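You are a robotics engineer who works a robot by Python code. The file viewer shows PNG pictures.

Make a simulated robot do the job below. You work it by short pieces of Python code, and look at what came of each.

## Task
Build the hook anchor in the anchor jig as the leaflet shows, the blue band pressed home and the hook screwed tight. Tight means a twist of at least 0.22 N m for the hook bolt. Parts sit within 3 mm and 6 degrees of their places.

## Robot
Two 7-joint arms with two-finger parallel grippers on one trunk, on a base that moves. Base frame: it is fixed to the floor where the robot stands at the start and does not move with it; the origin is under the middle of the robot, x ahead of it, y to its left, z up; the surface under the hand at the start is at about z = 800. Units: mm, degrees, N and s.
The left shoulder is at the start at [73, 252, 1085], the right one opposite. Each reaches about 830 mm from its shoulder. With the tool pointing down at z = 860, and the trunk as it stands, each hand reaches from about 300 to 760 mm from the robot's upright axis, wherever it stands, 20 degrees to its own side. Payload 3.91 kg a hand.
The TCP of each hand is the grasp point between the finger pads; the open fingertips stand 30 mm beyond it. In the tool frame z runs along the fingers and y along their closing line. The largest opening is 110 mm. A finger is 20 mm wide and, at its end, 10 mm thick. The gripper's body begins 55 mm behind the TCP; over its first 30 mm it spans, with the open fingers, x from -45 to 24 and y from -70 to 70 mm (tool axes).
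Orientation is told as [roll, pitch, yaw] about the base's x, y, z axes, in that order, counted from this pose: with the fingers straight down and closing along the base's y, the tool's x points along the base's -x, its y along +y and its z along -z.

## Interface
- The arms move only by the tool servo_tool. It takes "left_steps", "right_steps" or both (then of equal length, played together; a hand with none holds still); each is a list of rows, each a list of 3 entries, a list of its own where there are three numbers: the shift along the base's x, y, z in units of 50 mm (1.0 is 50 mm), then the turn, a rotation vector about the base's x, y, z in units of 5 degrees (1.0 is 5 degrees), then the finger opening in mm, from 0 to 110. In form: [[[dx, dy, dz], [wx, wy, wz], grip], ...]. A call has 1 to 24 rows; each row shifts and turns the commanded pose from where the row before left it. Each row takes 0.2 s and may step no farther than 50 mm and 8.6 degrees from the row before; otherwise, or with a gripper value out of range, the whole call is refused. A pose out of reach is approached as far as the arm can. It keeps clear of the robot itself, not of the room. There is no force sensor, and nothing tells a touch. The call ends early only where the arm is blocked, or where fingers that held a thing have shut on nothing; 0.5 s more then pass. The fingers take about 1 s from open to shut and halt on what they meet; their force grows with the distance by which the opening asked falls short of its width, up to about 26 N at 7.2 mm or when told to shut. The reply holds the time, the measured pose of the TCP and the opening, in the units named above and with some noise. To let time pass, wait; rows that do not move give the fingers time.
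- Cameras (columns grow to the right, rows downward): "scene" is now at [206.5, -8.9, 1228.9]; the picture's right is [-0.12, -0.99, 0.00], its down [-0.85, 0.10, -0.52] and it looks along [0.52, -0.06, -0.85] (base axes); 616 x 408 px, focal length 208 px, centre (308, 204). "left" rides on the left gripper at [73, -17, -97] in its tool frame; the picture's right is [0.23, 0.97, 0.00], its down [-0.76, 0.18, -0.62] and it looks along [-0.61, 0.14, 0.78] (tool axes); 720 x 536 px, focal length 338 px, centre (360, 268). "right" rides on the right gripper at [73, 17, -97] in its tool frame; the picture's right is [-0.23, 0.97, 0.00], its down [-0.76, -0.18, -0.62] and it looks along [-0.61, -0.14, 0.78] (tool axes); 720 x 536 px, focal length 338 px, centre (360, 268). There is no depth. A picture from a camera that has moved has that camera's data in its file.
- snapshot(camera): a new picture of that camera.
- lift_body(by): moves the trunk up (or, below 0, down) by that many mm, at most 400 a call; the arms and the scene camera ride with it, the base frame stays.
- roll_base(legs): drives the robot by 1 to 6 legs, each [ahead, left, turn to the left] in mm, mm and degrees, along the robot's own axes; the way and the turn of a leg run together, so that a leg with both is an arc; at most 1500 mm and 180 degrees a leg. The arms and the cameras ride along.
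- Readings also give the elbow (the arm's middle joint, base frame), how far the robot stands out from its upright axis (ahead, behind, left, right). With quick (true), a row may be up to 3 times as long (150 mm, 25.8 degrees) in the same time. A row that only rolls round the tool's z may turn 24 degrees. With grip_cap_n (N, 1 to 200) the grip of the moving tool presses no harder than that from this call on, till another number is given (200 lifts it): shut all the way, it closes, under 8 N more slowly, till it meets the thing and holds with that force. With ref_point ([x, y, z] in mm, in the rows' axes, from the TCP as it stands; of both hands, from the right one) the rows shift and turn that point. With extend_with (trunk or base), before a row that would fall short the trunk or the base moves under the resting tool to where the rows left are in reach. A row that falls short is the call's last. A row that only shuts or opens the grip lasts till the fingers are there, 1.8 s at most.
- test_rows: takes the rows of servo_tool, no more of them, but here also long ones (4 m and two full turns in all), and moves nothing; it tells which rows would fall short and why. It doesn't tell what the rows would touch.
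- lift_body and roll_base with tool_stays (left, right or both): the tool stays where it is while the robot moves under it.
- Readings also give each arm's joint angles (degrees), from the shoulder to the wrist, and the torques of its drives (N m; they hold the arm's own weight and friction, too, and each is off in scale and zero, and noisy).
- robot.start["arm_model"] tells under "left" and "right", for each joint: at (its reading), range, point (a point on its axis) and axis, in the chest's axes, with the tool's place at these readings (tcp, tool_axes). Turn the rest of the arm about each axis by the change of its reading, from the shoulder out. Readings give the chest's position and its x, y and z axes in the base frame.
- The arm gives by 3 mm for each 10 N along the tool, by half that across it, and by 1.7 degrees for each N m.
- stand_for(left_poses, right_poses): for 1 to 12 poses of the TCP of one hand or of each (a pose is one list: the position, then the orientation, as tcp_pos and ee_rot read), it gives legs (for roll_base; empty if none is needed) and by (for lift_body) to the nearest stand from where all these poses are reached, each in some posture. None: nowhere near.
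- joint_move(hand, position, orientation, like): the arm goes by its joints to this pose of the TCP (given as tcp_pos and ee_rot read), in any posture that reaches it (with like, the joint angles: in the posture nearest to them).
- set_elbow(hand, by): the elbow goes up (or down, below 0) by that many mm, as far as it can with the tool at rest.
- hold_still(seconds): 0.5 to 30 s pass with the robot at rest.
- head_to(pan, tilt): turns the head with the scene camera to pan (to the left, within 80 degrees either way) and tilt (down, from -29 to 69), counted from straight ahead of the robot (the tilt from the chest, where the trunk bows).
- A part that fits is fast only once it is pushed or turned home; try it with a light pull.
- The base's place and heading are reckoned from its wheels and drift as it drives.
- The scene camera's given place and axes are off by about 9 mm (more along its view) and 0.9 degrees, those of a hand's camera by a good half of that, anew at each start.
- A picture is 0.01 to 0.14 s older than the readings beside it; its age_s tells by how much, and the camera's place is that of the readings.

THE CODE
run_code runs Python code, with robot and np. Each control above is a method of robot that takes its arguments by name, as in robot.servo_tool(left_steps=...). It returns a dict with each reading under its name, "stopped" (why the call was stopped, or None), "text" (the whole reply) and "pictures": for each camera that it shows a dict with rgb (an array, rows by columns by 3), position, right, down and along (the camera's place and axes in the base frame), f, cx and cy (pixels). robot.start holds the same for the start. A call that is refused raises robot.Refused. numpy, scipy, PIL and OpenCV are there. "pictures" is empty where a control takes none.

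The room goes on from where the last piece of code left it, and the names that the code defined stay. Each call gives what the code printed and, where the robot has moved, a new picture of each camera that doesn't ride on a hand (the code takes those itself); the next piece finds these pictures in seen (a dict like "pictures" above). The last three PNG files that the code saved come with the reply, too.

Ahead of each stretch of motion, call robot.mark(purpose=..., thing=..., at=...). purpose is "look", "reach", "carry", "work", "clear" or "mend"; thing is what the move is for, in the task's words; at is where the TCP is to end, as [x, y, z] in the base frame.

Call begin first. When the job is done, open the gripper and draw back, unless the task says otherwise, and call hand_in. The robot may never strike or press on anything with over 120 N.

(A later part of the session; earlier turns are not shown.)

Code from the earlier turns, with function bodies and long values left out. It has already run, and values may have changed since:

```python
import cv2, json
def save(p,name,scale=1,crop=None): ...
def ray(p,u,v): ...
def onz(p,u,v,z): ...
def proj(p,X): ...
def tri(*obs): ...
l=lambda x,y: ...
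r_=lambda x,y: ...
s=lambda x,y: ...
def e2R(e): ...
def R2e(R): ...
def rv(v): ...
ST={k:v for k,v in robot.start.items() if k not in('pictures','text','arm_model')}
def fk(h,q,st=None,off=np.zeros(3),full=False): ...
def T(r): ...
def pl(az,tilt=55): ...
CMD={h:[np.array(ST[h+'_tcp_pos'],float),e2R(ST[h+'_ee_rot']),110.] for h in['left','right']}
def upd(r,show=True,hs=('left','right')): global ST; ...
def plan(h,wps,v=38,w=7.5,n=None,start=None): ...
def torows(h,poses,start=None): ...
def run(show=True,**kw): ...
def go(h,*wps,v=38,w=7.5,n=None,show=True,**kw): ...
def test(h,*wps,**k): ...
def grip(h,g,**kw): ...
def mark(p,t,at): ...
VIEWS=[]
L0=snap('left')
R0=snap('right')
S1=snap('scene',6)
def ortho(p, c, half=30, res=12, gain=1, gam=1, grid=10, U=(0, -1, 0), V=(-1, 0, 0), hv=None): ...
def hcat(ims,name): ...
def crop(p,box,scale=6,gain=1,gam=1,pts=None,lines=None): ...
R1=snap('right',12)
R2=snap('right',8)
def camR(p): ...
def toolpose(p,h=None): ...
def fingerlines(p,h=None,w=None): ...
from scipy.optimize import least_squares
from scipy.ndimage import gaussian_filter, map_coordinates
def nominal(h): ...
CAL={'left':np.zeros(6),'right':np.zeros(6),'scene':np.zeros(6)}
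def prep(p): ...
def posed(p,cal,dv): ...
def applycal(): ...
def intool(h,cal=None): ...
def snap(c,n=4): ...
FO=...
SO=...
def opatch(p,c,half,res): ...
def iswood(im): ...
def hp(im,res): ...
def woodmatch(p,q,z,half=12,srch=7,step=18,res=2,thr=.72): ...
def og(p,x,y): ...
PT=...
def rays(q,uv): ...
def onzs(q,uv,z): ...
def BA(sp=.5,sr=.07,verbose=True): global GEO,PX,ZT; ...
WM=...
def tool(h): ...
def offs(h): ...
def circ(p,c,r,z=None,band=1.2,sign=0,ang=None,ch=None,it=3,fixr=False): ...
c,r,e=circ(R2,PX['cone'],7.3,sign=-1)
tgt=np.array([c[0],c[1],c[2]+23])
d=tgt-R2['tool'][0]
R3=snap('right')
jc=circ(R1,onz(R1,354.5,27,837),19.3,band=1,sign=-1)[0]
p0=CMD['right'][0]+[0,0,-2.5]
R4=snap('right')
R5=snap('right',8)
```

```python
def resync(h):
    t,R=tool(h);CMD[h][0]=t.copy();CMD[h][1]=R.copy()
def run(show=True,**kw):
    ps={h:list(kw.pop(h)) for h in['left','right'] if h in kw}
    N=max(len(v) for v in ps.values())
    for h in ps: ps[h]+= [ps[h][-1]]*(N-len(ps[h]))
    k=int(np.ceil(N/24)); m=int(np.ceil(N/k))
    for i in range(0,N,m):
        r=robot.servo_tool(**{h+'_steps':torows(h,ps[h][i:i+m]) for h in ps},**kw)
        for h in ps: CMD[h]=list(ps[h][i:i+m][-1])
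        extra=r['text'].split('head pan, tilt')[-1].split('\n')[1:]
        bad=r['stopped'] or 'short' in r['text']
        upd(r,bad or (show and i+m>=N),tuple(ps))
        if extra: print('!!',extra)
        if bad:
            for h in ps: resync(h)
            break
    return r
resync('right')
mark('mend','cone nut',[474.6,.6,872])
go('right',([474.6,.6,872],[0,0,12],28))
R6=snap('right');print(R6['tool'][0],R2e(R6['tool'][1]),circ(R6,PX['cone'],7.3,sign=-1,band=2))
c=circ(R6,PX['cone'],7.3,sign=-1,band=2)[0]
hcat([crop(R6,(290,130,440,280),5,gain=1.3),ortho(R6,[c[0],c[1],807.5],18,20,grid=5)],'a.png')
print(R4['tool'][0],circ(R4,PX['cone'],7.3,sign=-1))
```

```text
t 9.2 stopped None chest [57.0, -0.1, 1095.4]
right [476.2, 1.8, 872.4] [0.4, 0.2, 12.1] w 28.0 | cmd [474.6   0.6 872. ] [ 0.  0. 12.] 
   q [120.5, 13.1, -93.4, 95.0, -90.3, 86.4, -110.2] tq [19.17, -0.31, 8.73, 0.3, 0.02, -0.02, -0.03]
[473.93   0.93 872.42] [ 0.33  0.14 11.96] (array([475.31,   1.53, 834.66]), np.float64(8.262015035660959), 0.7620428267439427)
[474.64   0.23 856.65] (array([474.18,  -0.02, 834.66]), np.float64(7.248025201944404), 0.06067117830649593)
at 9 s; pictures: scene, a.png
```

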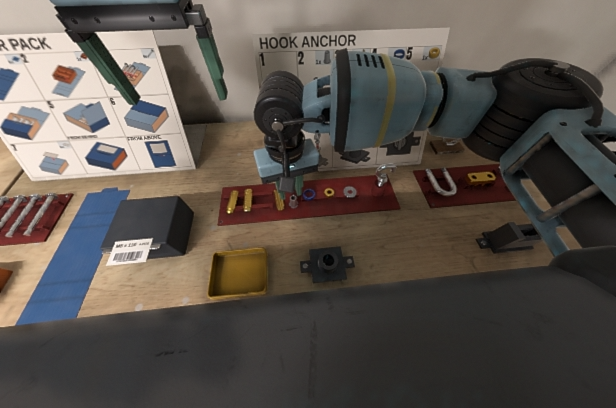

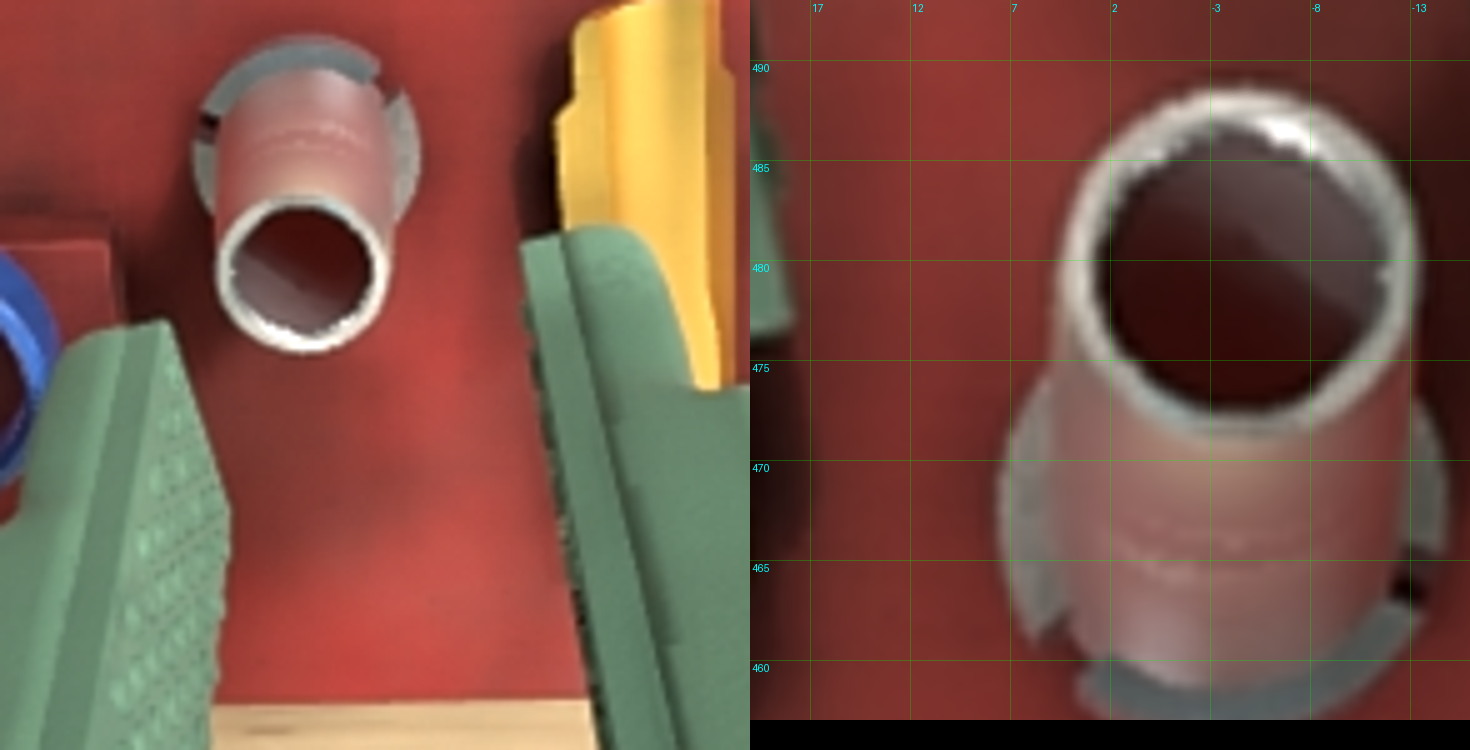

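```python
c,r,e=circ(R6,onz(R6,290+303/5,130+273/5,834.66),7.3,sign=-1);print(c,r,e)
im0=ortho(R6,[c[0],c[1],807.5],15,20,grid=5)
tgt=np.array([c[0],c[1],c[2]+30-14.5]);d=tgt-R6['tool'][0]
mark('mend','cone nut',tgt)
p0=CMD['right'][0]+d+[-.5,0,-.5];Rg=e2R([0,0,9])
ps=plan('right',[(p0+[0,0,16],Rg,28),(p0,Rg,26)],n=4)
run(right=ps+[(p0,Rg,26),(p0,Rg,0),(p0,Rg,0),(p0,Rg,0)],grip_cap_n=10)
R7=snap('right',2)
go('right',(p0+[0,0,8],),n=3)
R8=snap('right',2)
hcat([im0,crop(R7,(310,130,410,250),5,gain=1.3),crop(R8,(310,130,410,250),5,gain=1.3)],'a.png')
print(R7['tool'][0],R8['tool'][0])
```

```text
[467.32  -4.15 834.66] 7.355209631392159 0.050962322505240465
t 11.4 stopped None chest [57.1, 0.1, 1095.4]
right [467.6, -3.7, 848.4] [0.1, 0.0, 9.1] w 15.8 | cmd [467.49  -4.48 849.24] [0. 0. 9.] 
   q [118.5, 14.2, -95.1, 97.4, -93.0, 84.6, -105.6] tq [18.69, -0.19, 9.05, 0.07, -0.01, 0.09, -0.05]
t 12.5 stopped None chest [57.1, -0.0, 1095.4]
right [467.0, -2.8, 856.3] [0.1, 0.0, 9.1] w 15.8 | cmd [467.49  -4.48 857.24] [0. 0. 9.] 
   q [119.2, 14.1, -94.5, 97.4, -92.3, 85.2, -105.6] tq [18.97, -0.6, 9.32, -0.28, 0.1, 0.17, -0.09]
[466.19  -3.49 848.25] [467.56  -2.69 856.11]
at 12 s; pictures: scene, a.png
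```

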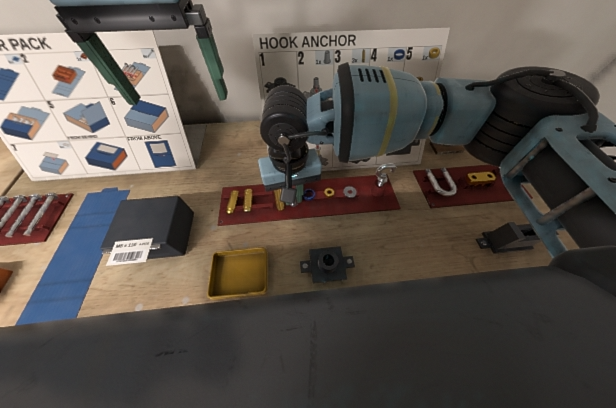

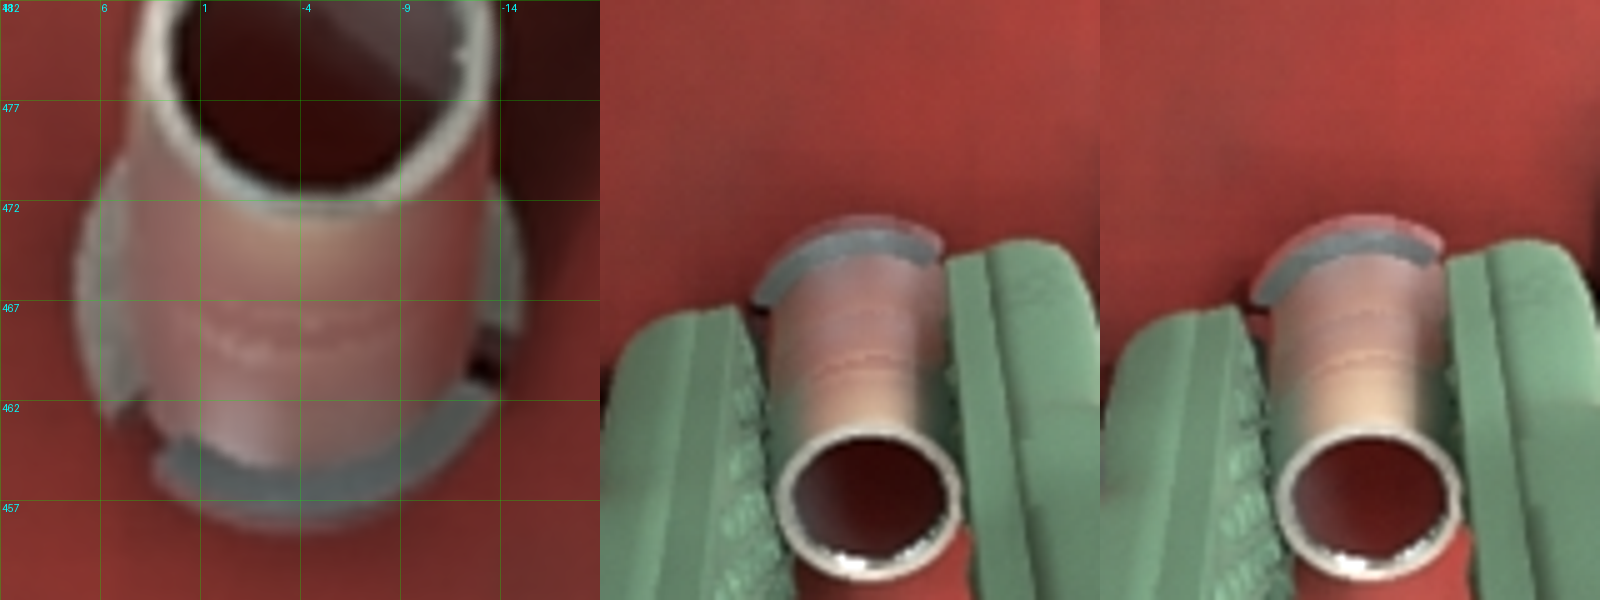

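```python
mark('carry','cone nut',[jc[0],jc[1],900])
go('right',([455,-9,885],[0,0,8]),([jc[0]+60,jc[1]+22,908],[0,0,2]),([jc[0],jc[1],902],[0,0,-1]),v=28)
R9=snap('right',8);print(R9['tool'][0],R2e(R9['tool'][1]))
crop(R9,(260,60,460,260),5,gain=2,gam=.8).save('a.png')
for z in(826,830,834,838,842):
    c1=circ(R1,onz(R1,354.5,27,z),19.3*(1033-z)/(1033-837),band=1,sign=-1)
    print(z,c1,circ(R9,c1[0],c1[1],band=2.5,sign=-1,ang=np.arange(70,290,5)))
```

```text
t 14.4 stopped None chest [54.5, 1.2, 1097.0]
right [315.4, -61.8, 900.9] [-0.1, 0.3, -0.7] w 15.8 | cmd [315.25 -62.5  902.  ] [ 0.  0. -1.] 
   q [123.1, 24.3, -91.2, 133.3, -88.2, 88.3, -70.3] tq [14.15, 0.41, 7.76, -0.62, 0.09, 0.06, -0.1]
[313.89 -61.47 900.65] [-0.06  0.37 -0.87]
826 (array([316.04, -62.78, 826.  ]), np.float64(20.36443159358413), 0.03985115216696222) (array([315.61, -63.51, 826.  ]), np.float64(20.426007192156842), 0.09329015091096338)
830 (array([315.75, -62.68, 830.  ]), np.float64(19.9733762113081), 0.03867747122458276) (array([314.01, -63.1 , 830.  ]), np.float64(19.97351605239684), 0.05473275987301918)
834 (array([315.47, -62.57, 834.  ]), np.float64(19.580674365225576), 0.03996878655252445) (array([312.36, -62.69, 834.  ]), np.float64(19.48055701082841), 0.06489419298694621)
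838 (array([315.18, -62.47, 838.  ]), np.float64(19.18866312406542), 0.03861499798539825) (array([310.75, -62.31, 838.  ]), np.float64(19.011052604005595), 0.08293174479267584)
842 (array([314.89, -62.37, 842.  ]), np.float64(18.799618084472264), 0.04030518825503293) (array([313.56, -63.  , 842.  ]), np.float64(18.35617603087372), 1.1292926968921826)
at 14 s; pictures: scene, a.png
```

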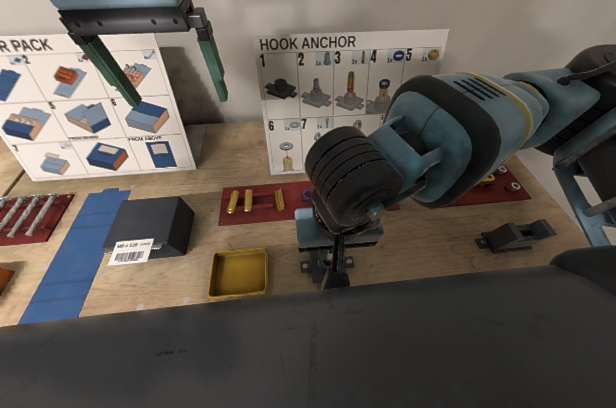

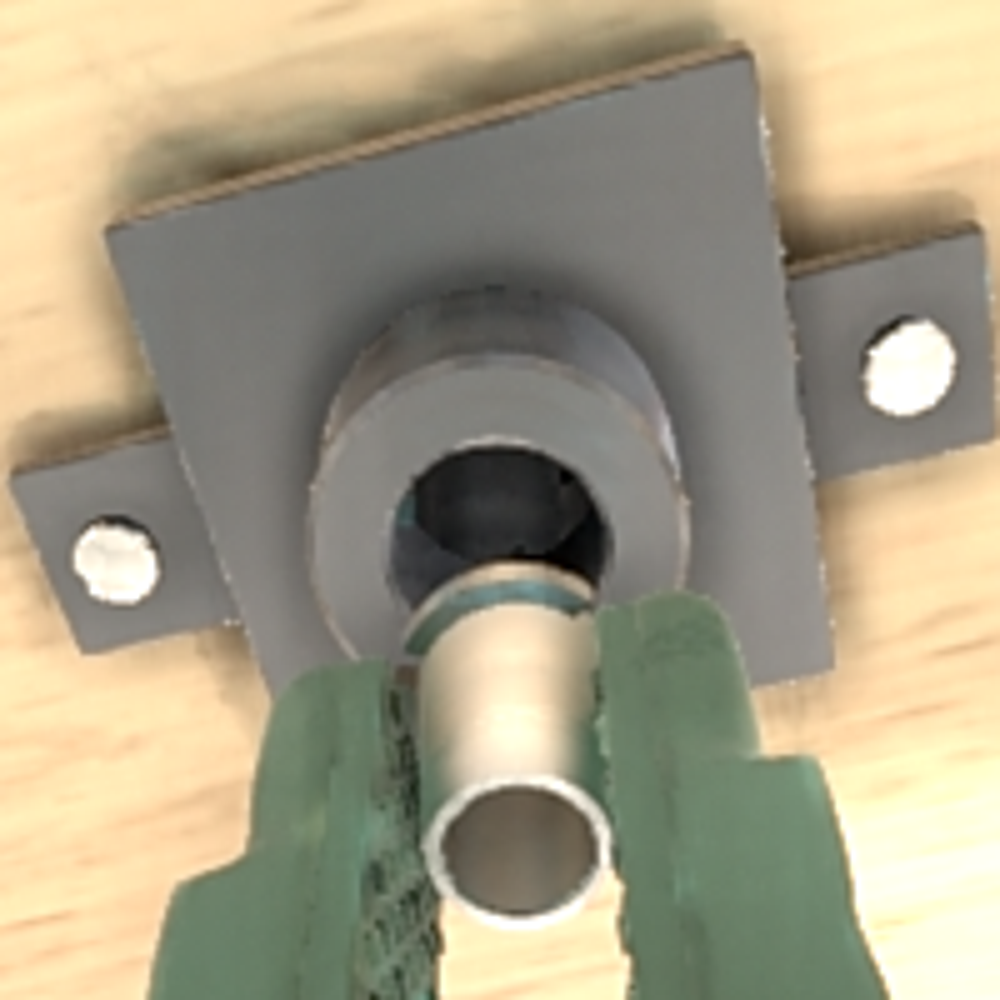

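```python
def addw(p,q,**k):
    global WM
    k={**dict(srch=3,half=8,step=14,res=3),**k}
    m=woodmatch(p,q,ZT,**k);print('wood',p['id'],q['id'],len(m))
    if len(m)>80: m=m[np.linspace(0,len(m)-1,80).astype(int)]
    if len(m)>2: WM.append((p,q,m))
for p,q in[(R9,R1),(R5,R1),(R5,R2),(R3,R2),(R9,R0)]: addw(p,q)
c1=circ(R1,onz(R1,354.5,27,827),20.2,band=1,sign=-1);c9=circ(R9,c1[0],20.2,band=1.5,sign=-1,ang=np.arange(70,290,5))
PT['jig']=[(R1,*proj(R1,c1[0])),(R9,*proj(R9,c9[0]))]
PT['ear1']=[(R1,549/2,102/2),(R9,260+116/5,60+562/5)]
PT['ear1c']=[(R1,536/2,153/2),(R9,260+82/5,60+655/5)]
PT['plc']=[(R1,850/2,161/2),(R9,260+835/5,60+669/5)]
PT['cone'].append((R3,*proj(R3,circ(R3,PX['cone'],7.3,sign=-1)[0])))
FO+= [('right',24.6,-1,1,220+537/5,150+219/5),('right',24.6,-1,-1,220+598/5,150+405/5),('right',24.6,1,1,220+850/5,150+148/5)]
BA()
JZ=PX['jig'][2]
print(circ(R9,PX['jig'],20.1,band=1,sign=-1,ang=np.arange(70,290,5)),circ(R9,PX['jig'],11.7,band=1,sign=1,ang=np.arange(70,290,5)))
t,R=R9['tool'];zc=PX['cone'][2]-R7['tool'][0][2]
ct=circ(R9,onz(R9,260+518/5,60+848/5,t[2]+zc),7.3,sign=-1,band=.8);print(t,ct)
hcat([ortho(R9,[*PX['jig']],25,15,gain=2.5,gam=.7,grid=5),ortho(R9,[*PX['jig'][:2],ct[0][2]-27.5],25,15,gain=1.5,grid=5)],'a.png')
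```

```text
wood 20 5 176
wood 16 5 58
wood 16 6 14
wood 14 6 5
wood 20 2 142
{'left': array([-3.76,  1.4 , -0.07,  0.39, -0.33, -0.12]), 'right': array([-1.62,  4.34,  2.03, -0.51,  0.09,  0.17]), 'scene': array([  0.07,   1.51, -17.08,   0.44,  -0.18,  -0.71])} 
sd [0.23 0.23 0.51 0.1  0.09 0.07 0.14 0.16 0.51 0.04 0.06 0.06 1.06 1.34 0.92 0.15 0.12 0.1  0.69 0.09 0.35 0.43 0.19 0.32 0.14] 
geo [799.49   9.45  23.22 -63.84  25.    45.56   0.78]
{'prior': 0.53, 'fing': 0.5, 'screw': 0.24, 'w2_5': 0.22, 'w1_2': 0.51, 'w0_2': 0.14, 'w0_1': 0.13, 'w0_5': 0.18, 'w5_6': 0.32, 'w2_6': 0.45, 'w20_5': 0.28, 'w16_5': 0.33, 'w16_6': 0.42, 'w14_6': 0.66, 'w20_2': 0.34, 'yellow': 0.2, 'washer': 0.26, 'cone': 0.33, 'blue': 0.38, 'matBL': 0.43, 'rail1': 0.24, 'rail1b': 0.17, 'jig': 0.01, 'ear1': 0.07, 'ear1c': 0.25, 'plc': 0.11}
{0: array([-0.03,  0.  ,  0.03, -0.  , -0.  ,  0.01]), 1: array([-1.03, -0.99,  0.42, -0.06,  0.04, -0.02]), 2: array([-0.22,  0.16,  0.46,  0.02, -0.08,  0.08]), 5: array([ 0.22,  0.56, -0.28,  0.  , -0.03,  0.04]), 6: array([-0.23, -0.82,  0.04, -0.07,  0.05, -0.01]), 14: array([ 0.11, -0.12, -0.54,  0.02,  0.04, -0.02]), 16: array([ 0.07,  1.35, -0.74,  0.1 ,  0.05, -0.11]), 20: array([ 1.33,  0.  ,  0.53, -0.01, -0.06,  0.03])}
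{'yellow': array([485.53, -93.2 , 821.37]), 'washer': array([ 485.44, -146.23,  815.65]), 'cone': array([474.23,   0.55, 835.09]), 'blue': array([485.72, -43.32, 821.16]), 'matBL': array([540.22, 175.88, 805.19]), 'rail1': array([463.22,  46.87, 814.99]), 'rail1b': array([472.02,  47.08, 814.85]), 'jig': array([315.44, -63.08, 830.78]), 'ear1': array([ 315.42, -110.03,  806.87]), 'ear1c': array([ 326.78, -119.56,  804.16]), 'plc': array([350.51, -28.36, 805.9 ])}
[ 0.4   0.79 -0.67  2.46 -0.21 -0.01 -0.53 -0.82 -0.89 -0.39  1.06  0.08  0.45 -1.57  0.91  0.29  0.32  1.71 -1.29 -0.36 -0.13 -1.27  0.44 -0.86
 -0.09  0.61 -0.25  0.15 -0.25 -0.51 -0.5   0.16 -0.65  0.6 ] [ 0.01  0.07  0.22  0.13  0.25 -0.13 -0.17 -0.14  0.31 -0.85 -0.11 -0.25 -0.42  0.57  0.43  0.88]
(array([315.42, -63.08, 830.78]), np.float64(19.941430644512995), 0.04009453502652249) (array([315.49, -63.11, 830.78]), np.float64(11.229812462617792), 0.04322407968690278)
[315.34 -61.44 901.26] (array([316.36, -61.59, 888.1 ]), np.float64(7.162253956978131), 0.10020241099066052)
at 14 s; pictures: a.png
```

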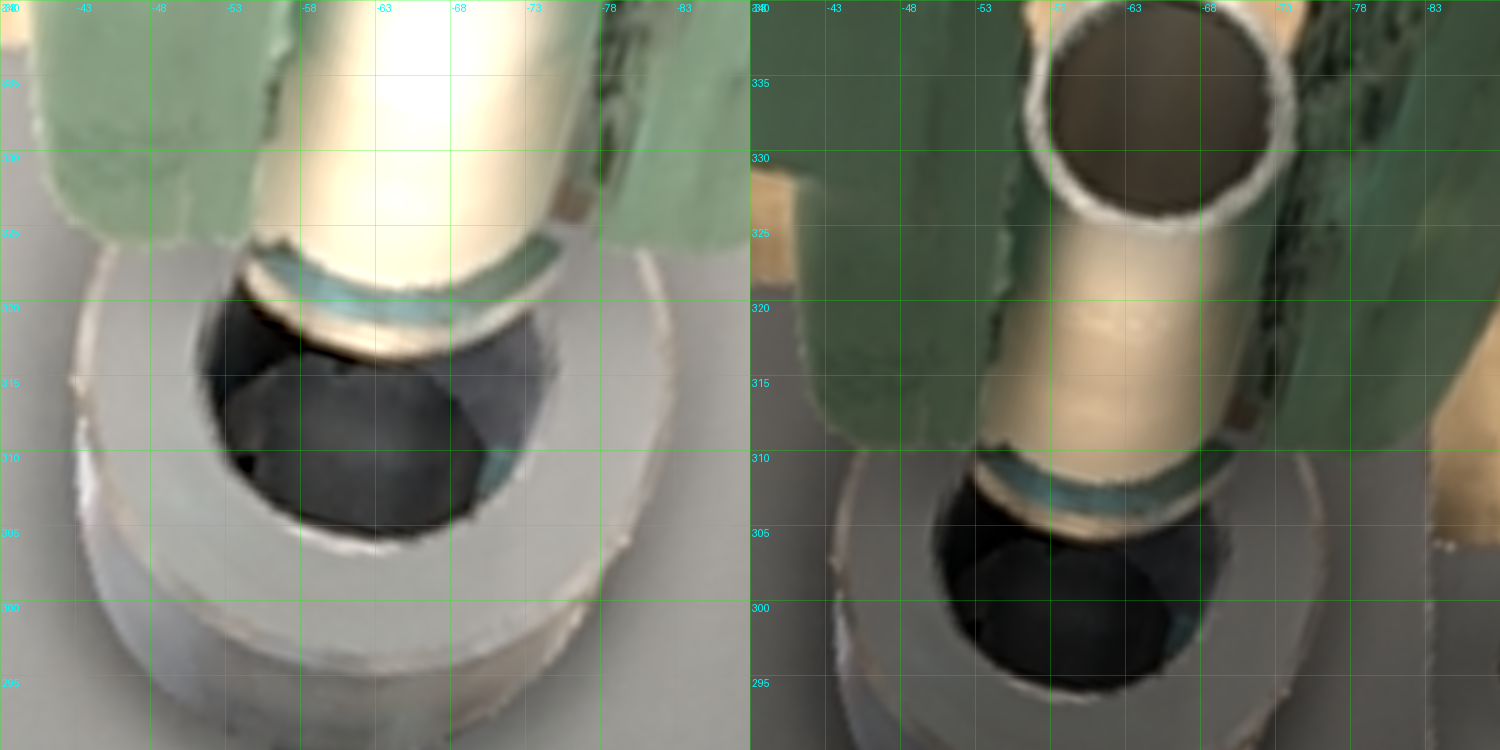

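```python
JIG=np.array([315.45,-63.1,830.8])
REF=[R9,R5,R1,R2,R0,L0]
def loc(p,verbose=True,half=8,srch=4,res=3,step=13,nmax=120,thr=.7):
    p['dv']=np.zeros(6);p.update(posed(p,CAL[p['cam']],p['dv']))
    G=np.array([[x,y,ZT] for x in np.arange(235,580,step) for y in np.arange(-330,260,step)]);G=G[np.argsort(np.linalg.norm(G-p['position'],axis=1))]
    X=[];U=[]
    for g in G:
        B=opatch(p,g,half,res)
        if B is None or not iswood(B): continue
        for q in REF:
            if q is p: continue
            A=opatch(q,g,half+srch,res)
            if A is None or not iswood(A): continue
            m=cv2.matchTemplate(hp(A,res),hp(B,res),cv2.TM_CCOEFF_NORMED);i,j=np.unravel_index(m.argmax(),m.shape)
            if m.max()<thr or i in(0,m.shape[0]-1) or j in(0,m.shape[1]-1): break
            di=.5*(m[i-1,j]-m[i+1,j])/(m[i-1,j]-2*m[i,j]+m[i+1,j]);dj=.5*(m[i,j-1]-m[i,j+1])/(m[i,j-1]-2*m[i,j]+m[i,j+1])
            X.append(g-[(i+di)/res-srch,(j+dj)/res-srch,0]);U.append(proj(p,g));break
        if len(X)>=nmax*3:break
    if len(X)<5: print('loc failed',len(X));return p
    X=np.array(X);U=np.array(U)
    f=lambda d:np.r_[((proj(posed(p,CAL[p['cam']],d),X)-U)/.5).ravel(),d/[.8,.8,.8,.07,.07,.07]]
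    so=least_squares(f,np.zeros(6),loss='soft_l1');p['dv']=so.x;p.update(posed(p,CAL[p['cam']],p['dv']));p['lm']=(X,U)
    if verbose: print('loc n',len(X),'dv',so.x,'res px %.2f'%(np.median(abs(so.fun))*.5),'tool',p['tool'][0] if 'tool' in p else '',R2e(p['tool'][1]) if 'tool' in p else '')
    return p
t,R=R9['tool'];coneT=R.T@(np.array([316.35,-61.6,858.1])-t);print(coneT)
mark('carry','cone nut',[JIG[0]-1,JIG[1],862])
d=JIG+[0,0,3]-(t+R@coneT)
go('right',(CMD['right'][0]+d,[0,-.3,-1]),n=4)
A=loc(snap('right'));t,R=A['tool'];print('cone bottom-jig',t+R@coneT-JIG,circ(A,JIG,20,band=1,sign=-1,ang=np.arange(130,230,4),fixr=True))
def ring(c,r,n=48,a0=0,a1=360): a=np.radians(np.linspace(a0,a1,n));return np.array(c)+np.stack([r*np.cos(a),r*np.sin(a),0*a],1)
crop(A,(280,110,450,260),6,gain=2,gam=.8,lines=[ring(JIG,11.3),ring(JIG,20)]).save('a.png')
```

```text
[-1.24 -0.1  43.16]
t 15.7 stopped None chest [55.3, 0.4, 1096.5]
right [315.0, -62.2, 877.2] [0.0, -0.1, -0.7] w 15.8 | cmd [314.35 -64.   877.7 ] [ 0.  -0.3 -1. ] 
   q [121.6, 24.2, -94.6, 133.7, -92.5, 86.5, -69.7] tq [14.29, 0.46, 7.49, 0.36, -0.06, 0.05, -0.01]
loc n 242 dv [-0.2   0.66 -0.16 -0.01  0.15  0.05] res px 0.09 tool [314.3  -62.7  877.41] [-0.14 -0.1  -0.81]
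cone bottom-jig [0.17 0.18 3.46] (array([315.48, -63.11, 830.8 ]), 20, 0.03851967150710678)
at 16 s; pictures: scene, a.png
```

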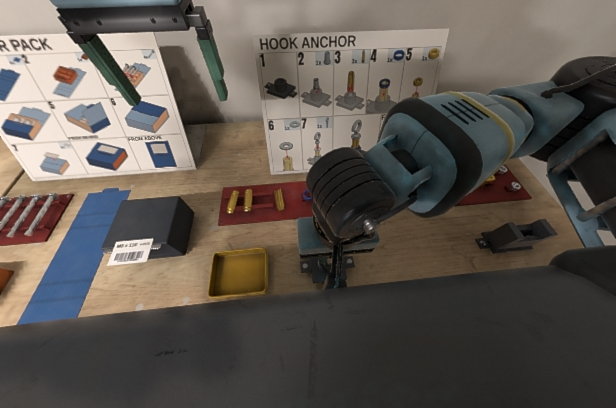

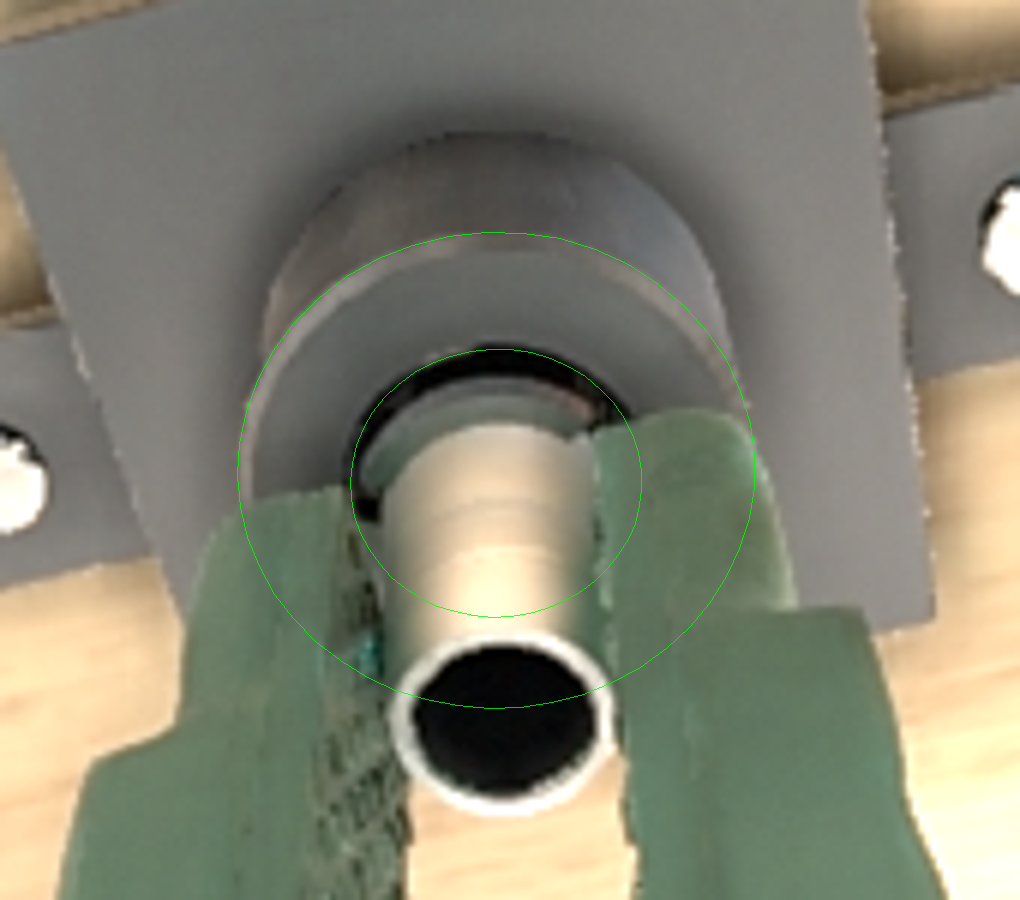

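```python
go('right',(CMD['right'][0]+[-.1,-.1,-15.2],),n=5)
A=loc(snap('right'));t,R=A['tool'];print('cone bottom-jig',t+R@coneT-JIG)
print(R.T@(circ(A,onz(A,363.5,229.7,t[2]+zc),7.2,sign=-1,band=.8)[0]-t))
crop(A,(280,110,450,260),6,gain=2,gam=.8,lines=[ring(JIG,20)]).save('a.png')
save(snap('scene',6),'s.png',8,(250,30,450,180))
```

```text
t 17.1 stopped None chest [55.2, 0.1, 1096.5]
right [314.5, -62.3, 861.7] [0.1, -0.1, -0.7] w 15.9 | cmd [314.25 -64.1  862.5 ] [ 0.  -0.3 -1. ] 
   q [119.8, 24.1, -96.3, 133.4, -95.3, 85.8, -69.7] tq [13.32, -1.18, 7.18, -0.25, -0.37, -0.52, -0.05]
loc n 209 dv [ 0.59 -0.31  0.83  0.07  0.02  0.11] res px 0.10 tool [314.29 -62.58 862.23] [ 0.02 -0.16 -0.81]
cone bottom-jig [  0.21   0.42 -11.73]
[-1.17 -0.13 13.16]
at 17 s; pictures: scene, a.png, s.png
```

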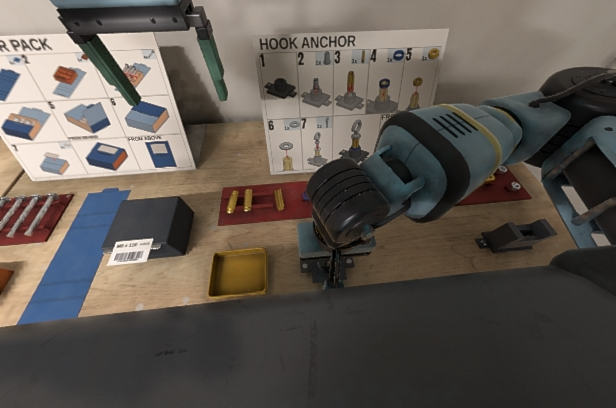

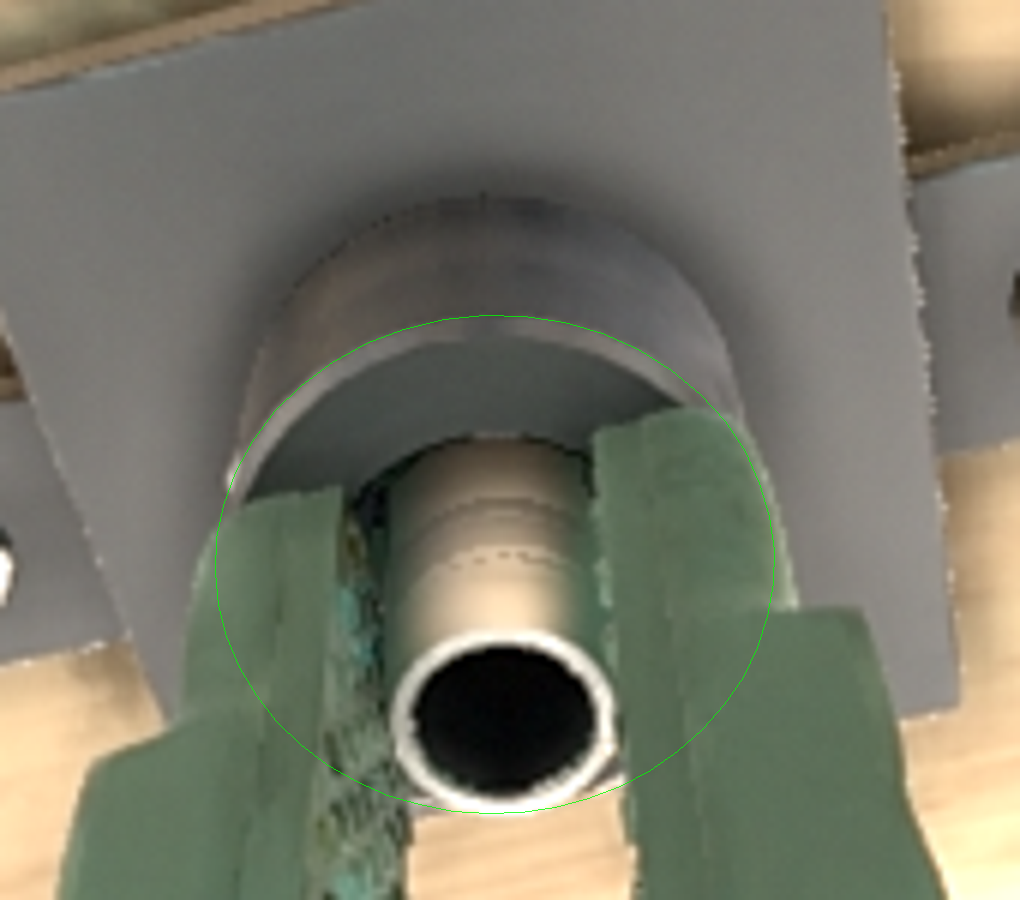

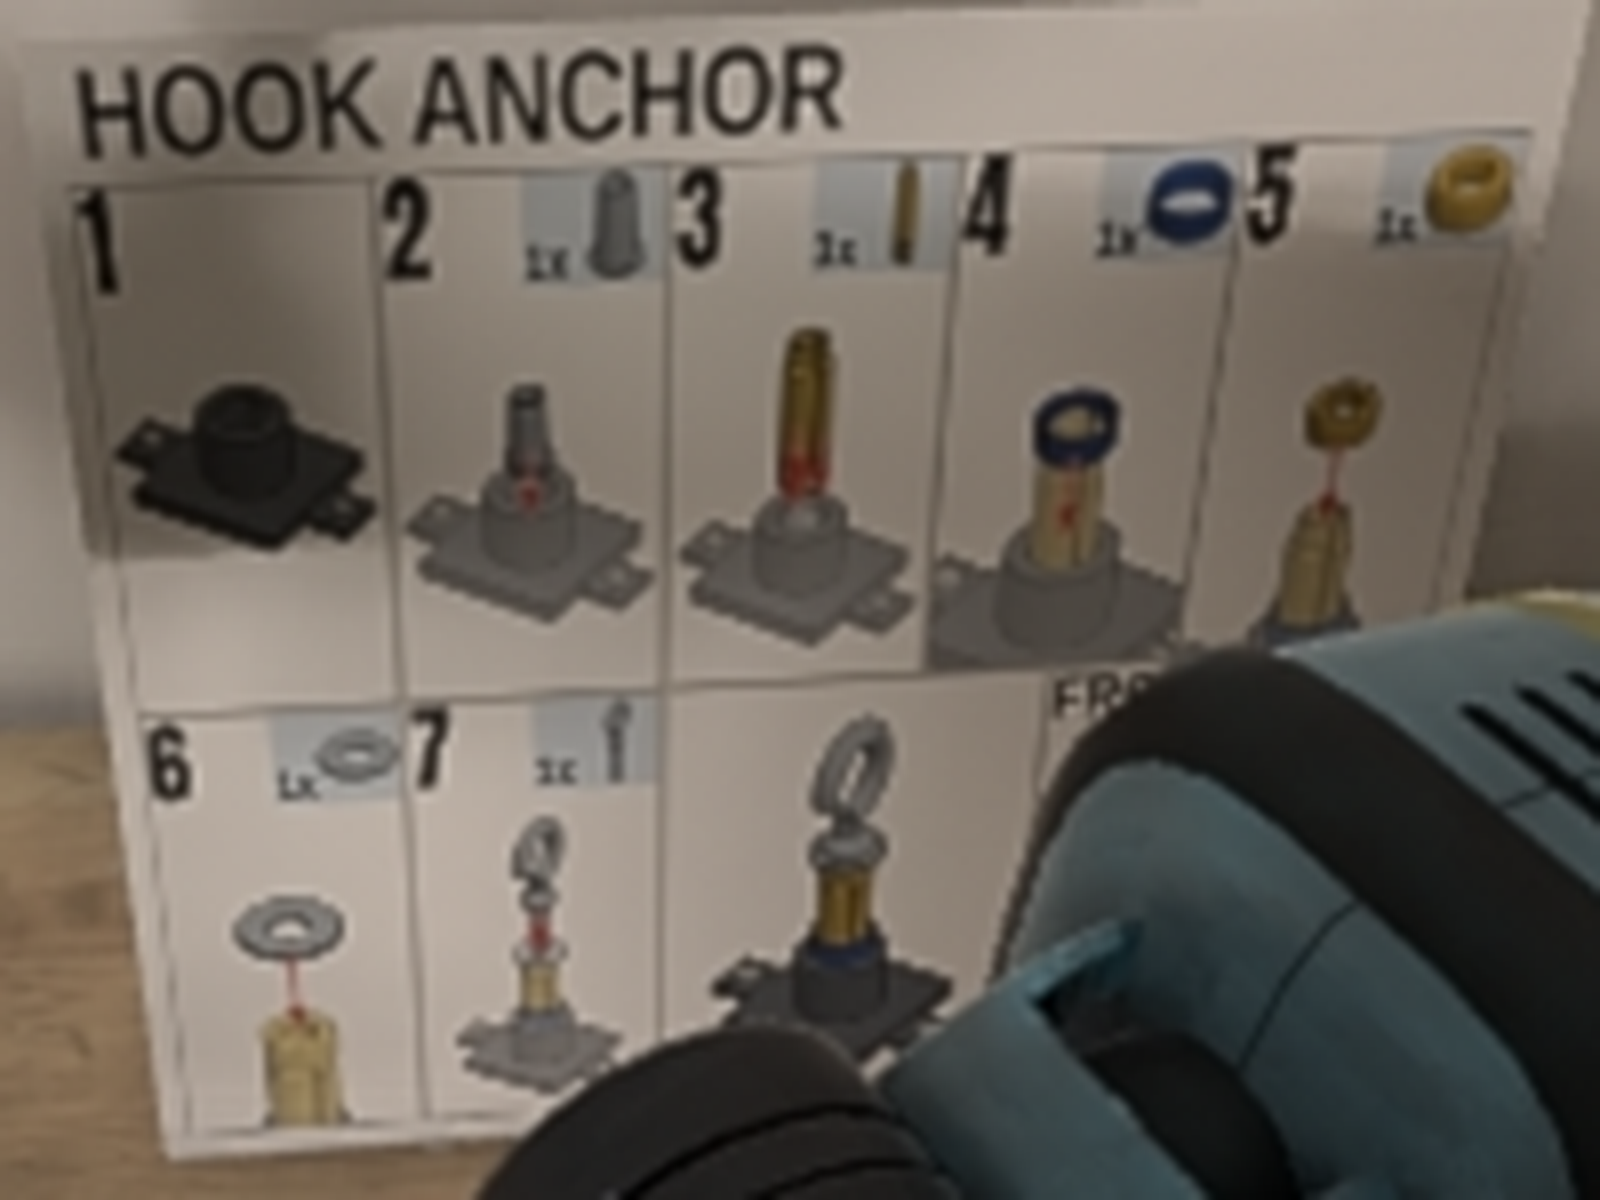

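```python
mark('clear','cone nut',CMD['right'][0])
grip('right',27)
A=loc(snap('right'));A10=A
crop(A,(280,110,450,260),6,gain=2,gam=.8,lines=[ring(JIG,20),ring([*JIG[:2],836],7.3)]).save('a.png')
```

```text
t 17.7 stopped None chest [55.2, 0.3, 1096.5]
right [314.6, -61.9, 861.7] [0.1, -0.1, -0.7] w 26.6 | cmd [314.25 -64.1  862.5 ] [ 0.  -0.3 -1. ] 
   q [119.8, 24.1, -96.3, 133.4, -95.3, 85.8, -69.7] tq [13.44, -0.02, 6.92, 0.24, -0.1, 0.0, -0.03]
loc n 209 dv [ 0.74  1.16 -0.2   0.11  0.06 -0.03] res px 0.11 tool [314.37 -62.03 862.25] [ 0.   -0.12 -0.8 ]
at 18 s; pictures: scene, a.png
```

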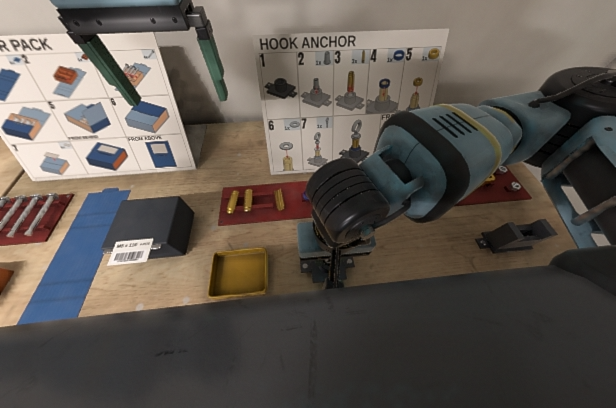

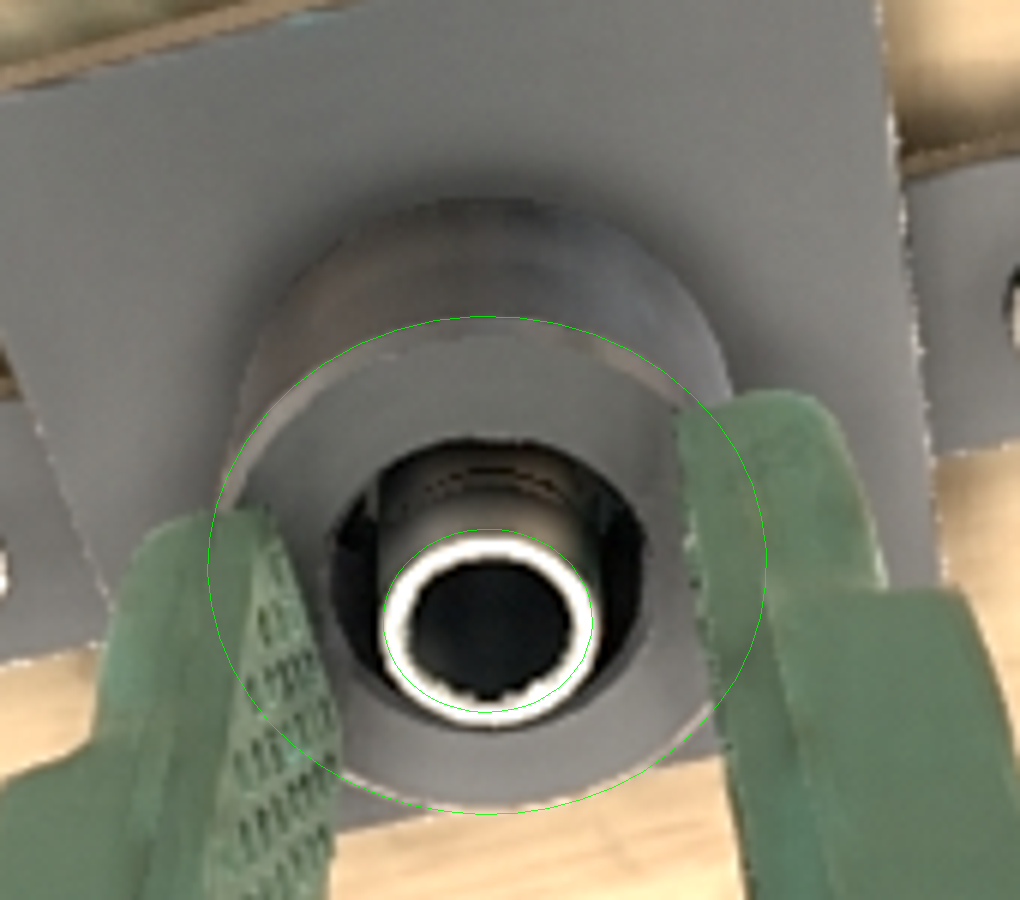

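```python
print(circ(A,[*JIG[:2],837.5],7.3,sign=-1,band=.8))
loc(R6);loc(R8)
hcat([ortho(p,[486,130,817],40,6.5,grid=10,hv=42) for p in(R2,R5,L0)],'a.png')
hcat([ortho(p,[486,32,809],17,11,grid=10,hv=42) for p in(R0,R5,L0,R1)],'b.png')
hcat([crop(R5,(425,185,485,280),9),crop(R5,(535,175,605,280),9),crop(R2,(540,90,615,230),6)],'c.png')
```

```text
(array([315.39, -63.  , 837.5 ]), np.float64(7.317359548632147), 0.06312126568536414)
loc n 31 dv [ 1.4   0.44 -0.37 -0.06  0.07  0.03] res px 0.40 tool [475.23   1.3  871.96] [ 0.28  0.22 11.99]
loc n 32 dv [-0.32 -1.11  0.3  -0.02  0.02  0.03] res px 0.28 tool [467.22  -3.8  856.38] [ 0.06 -0.08  8.93]
at 18 s; pictures: a.png, b.png, c.png
```

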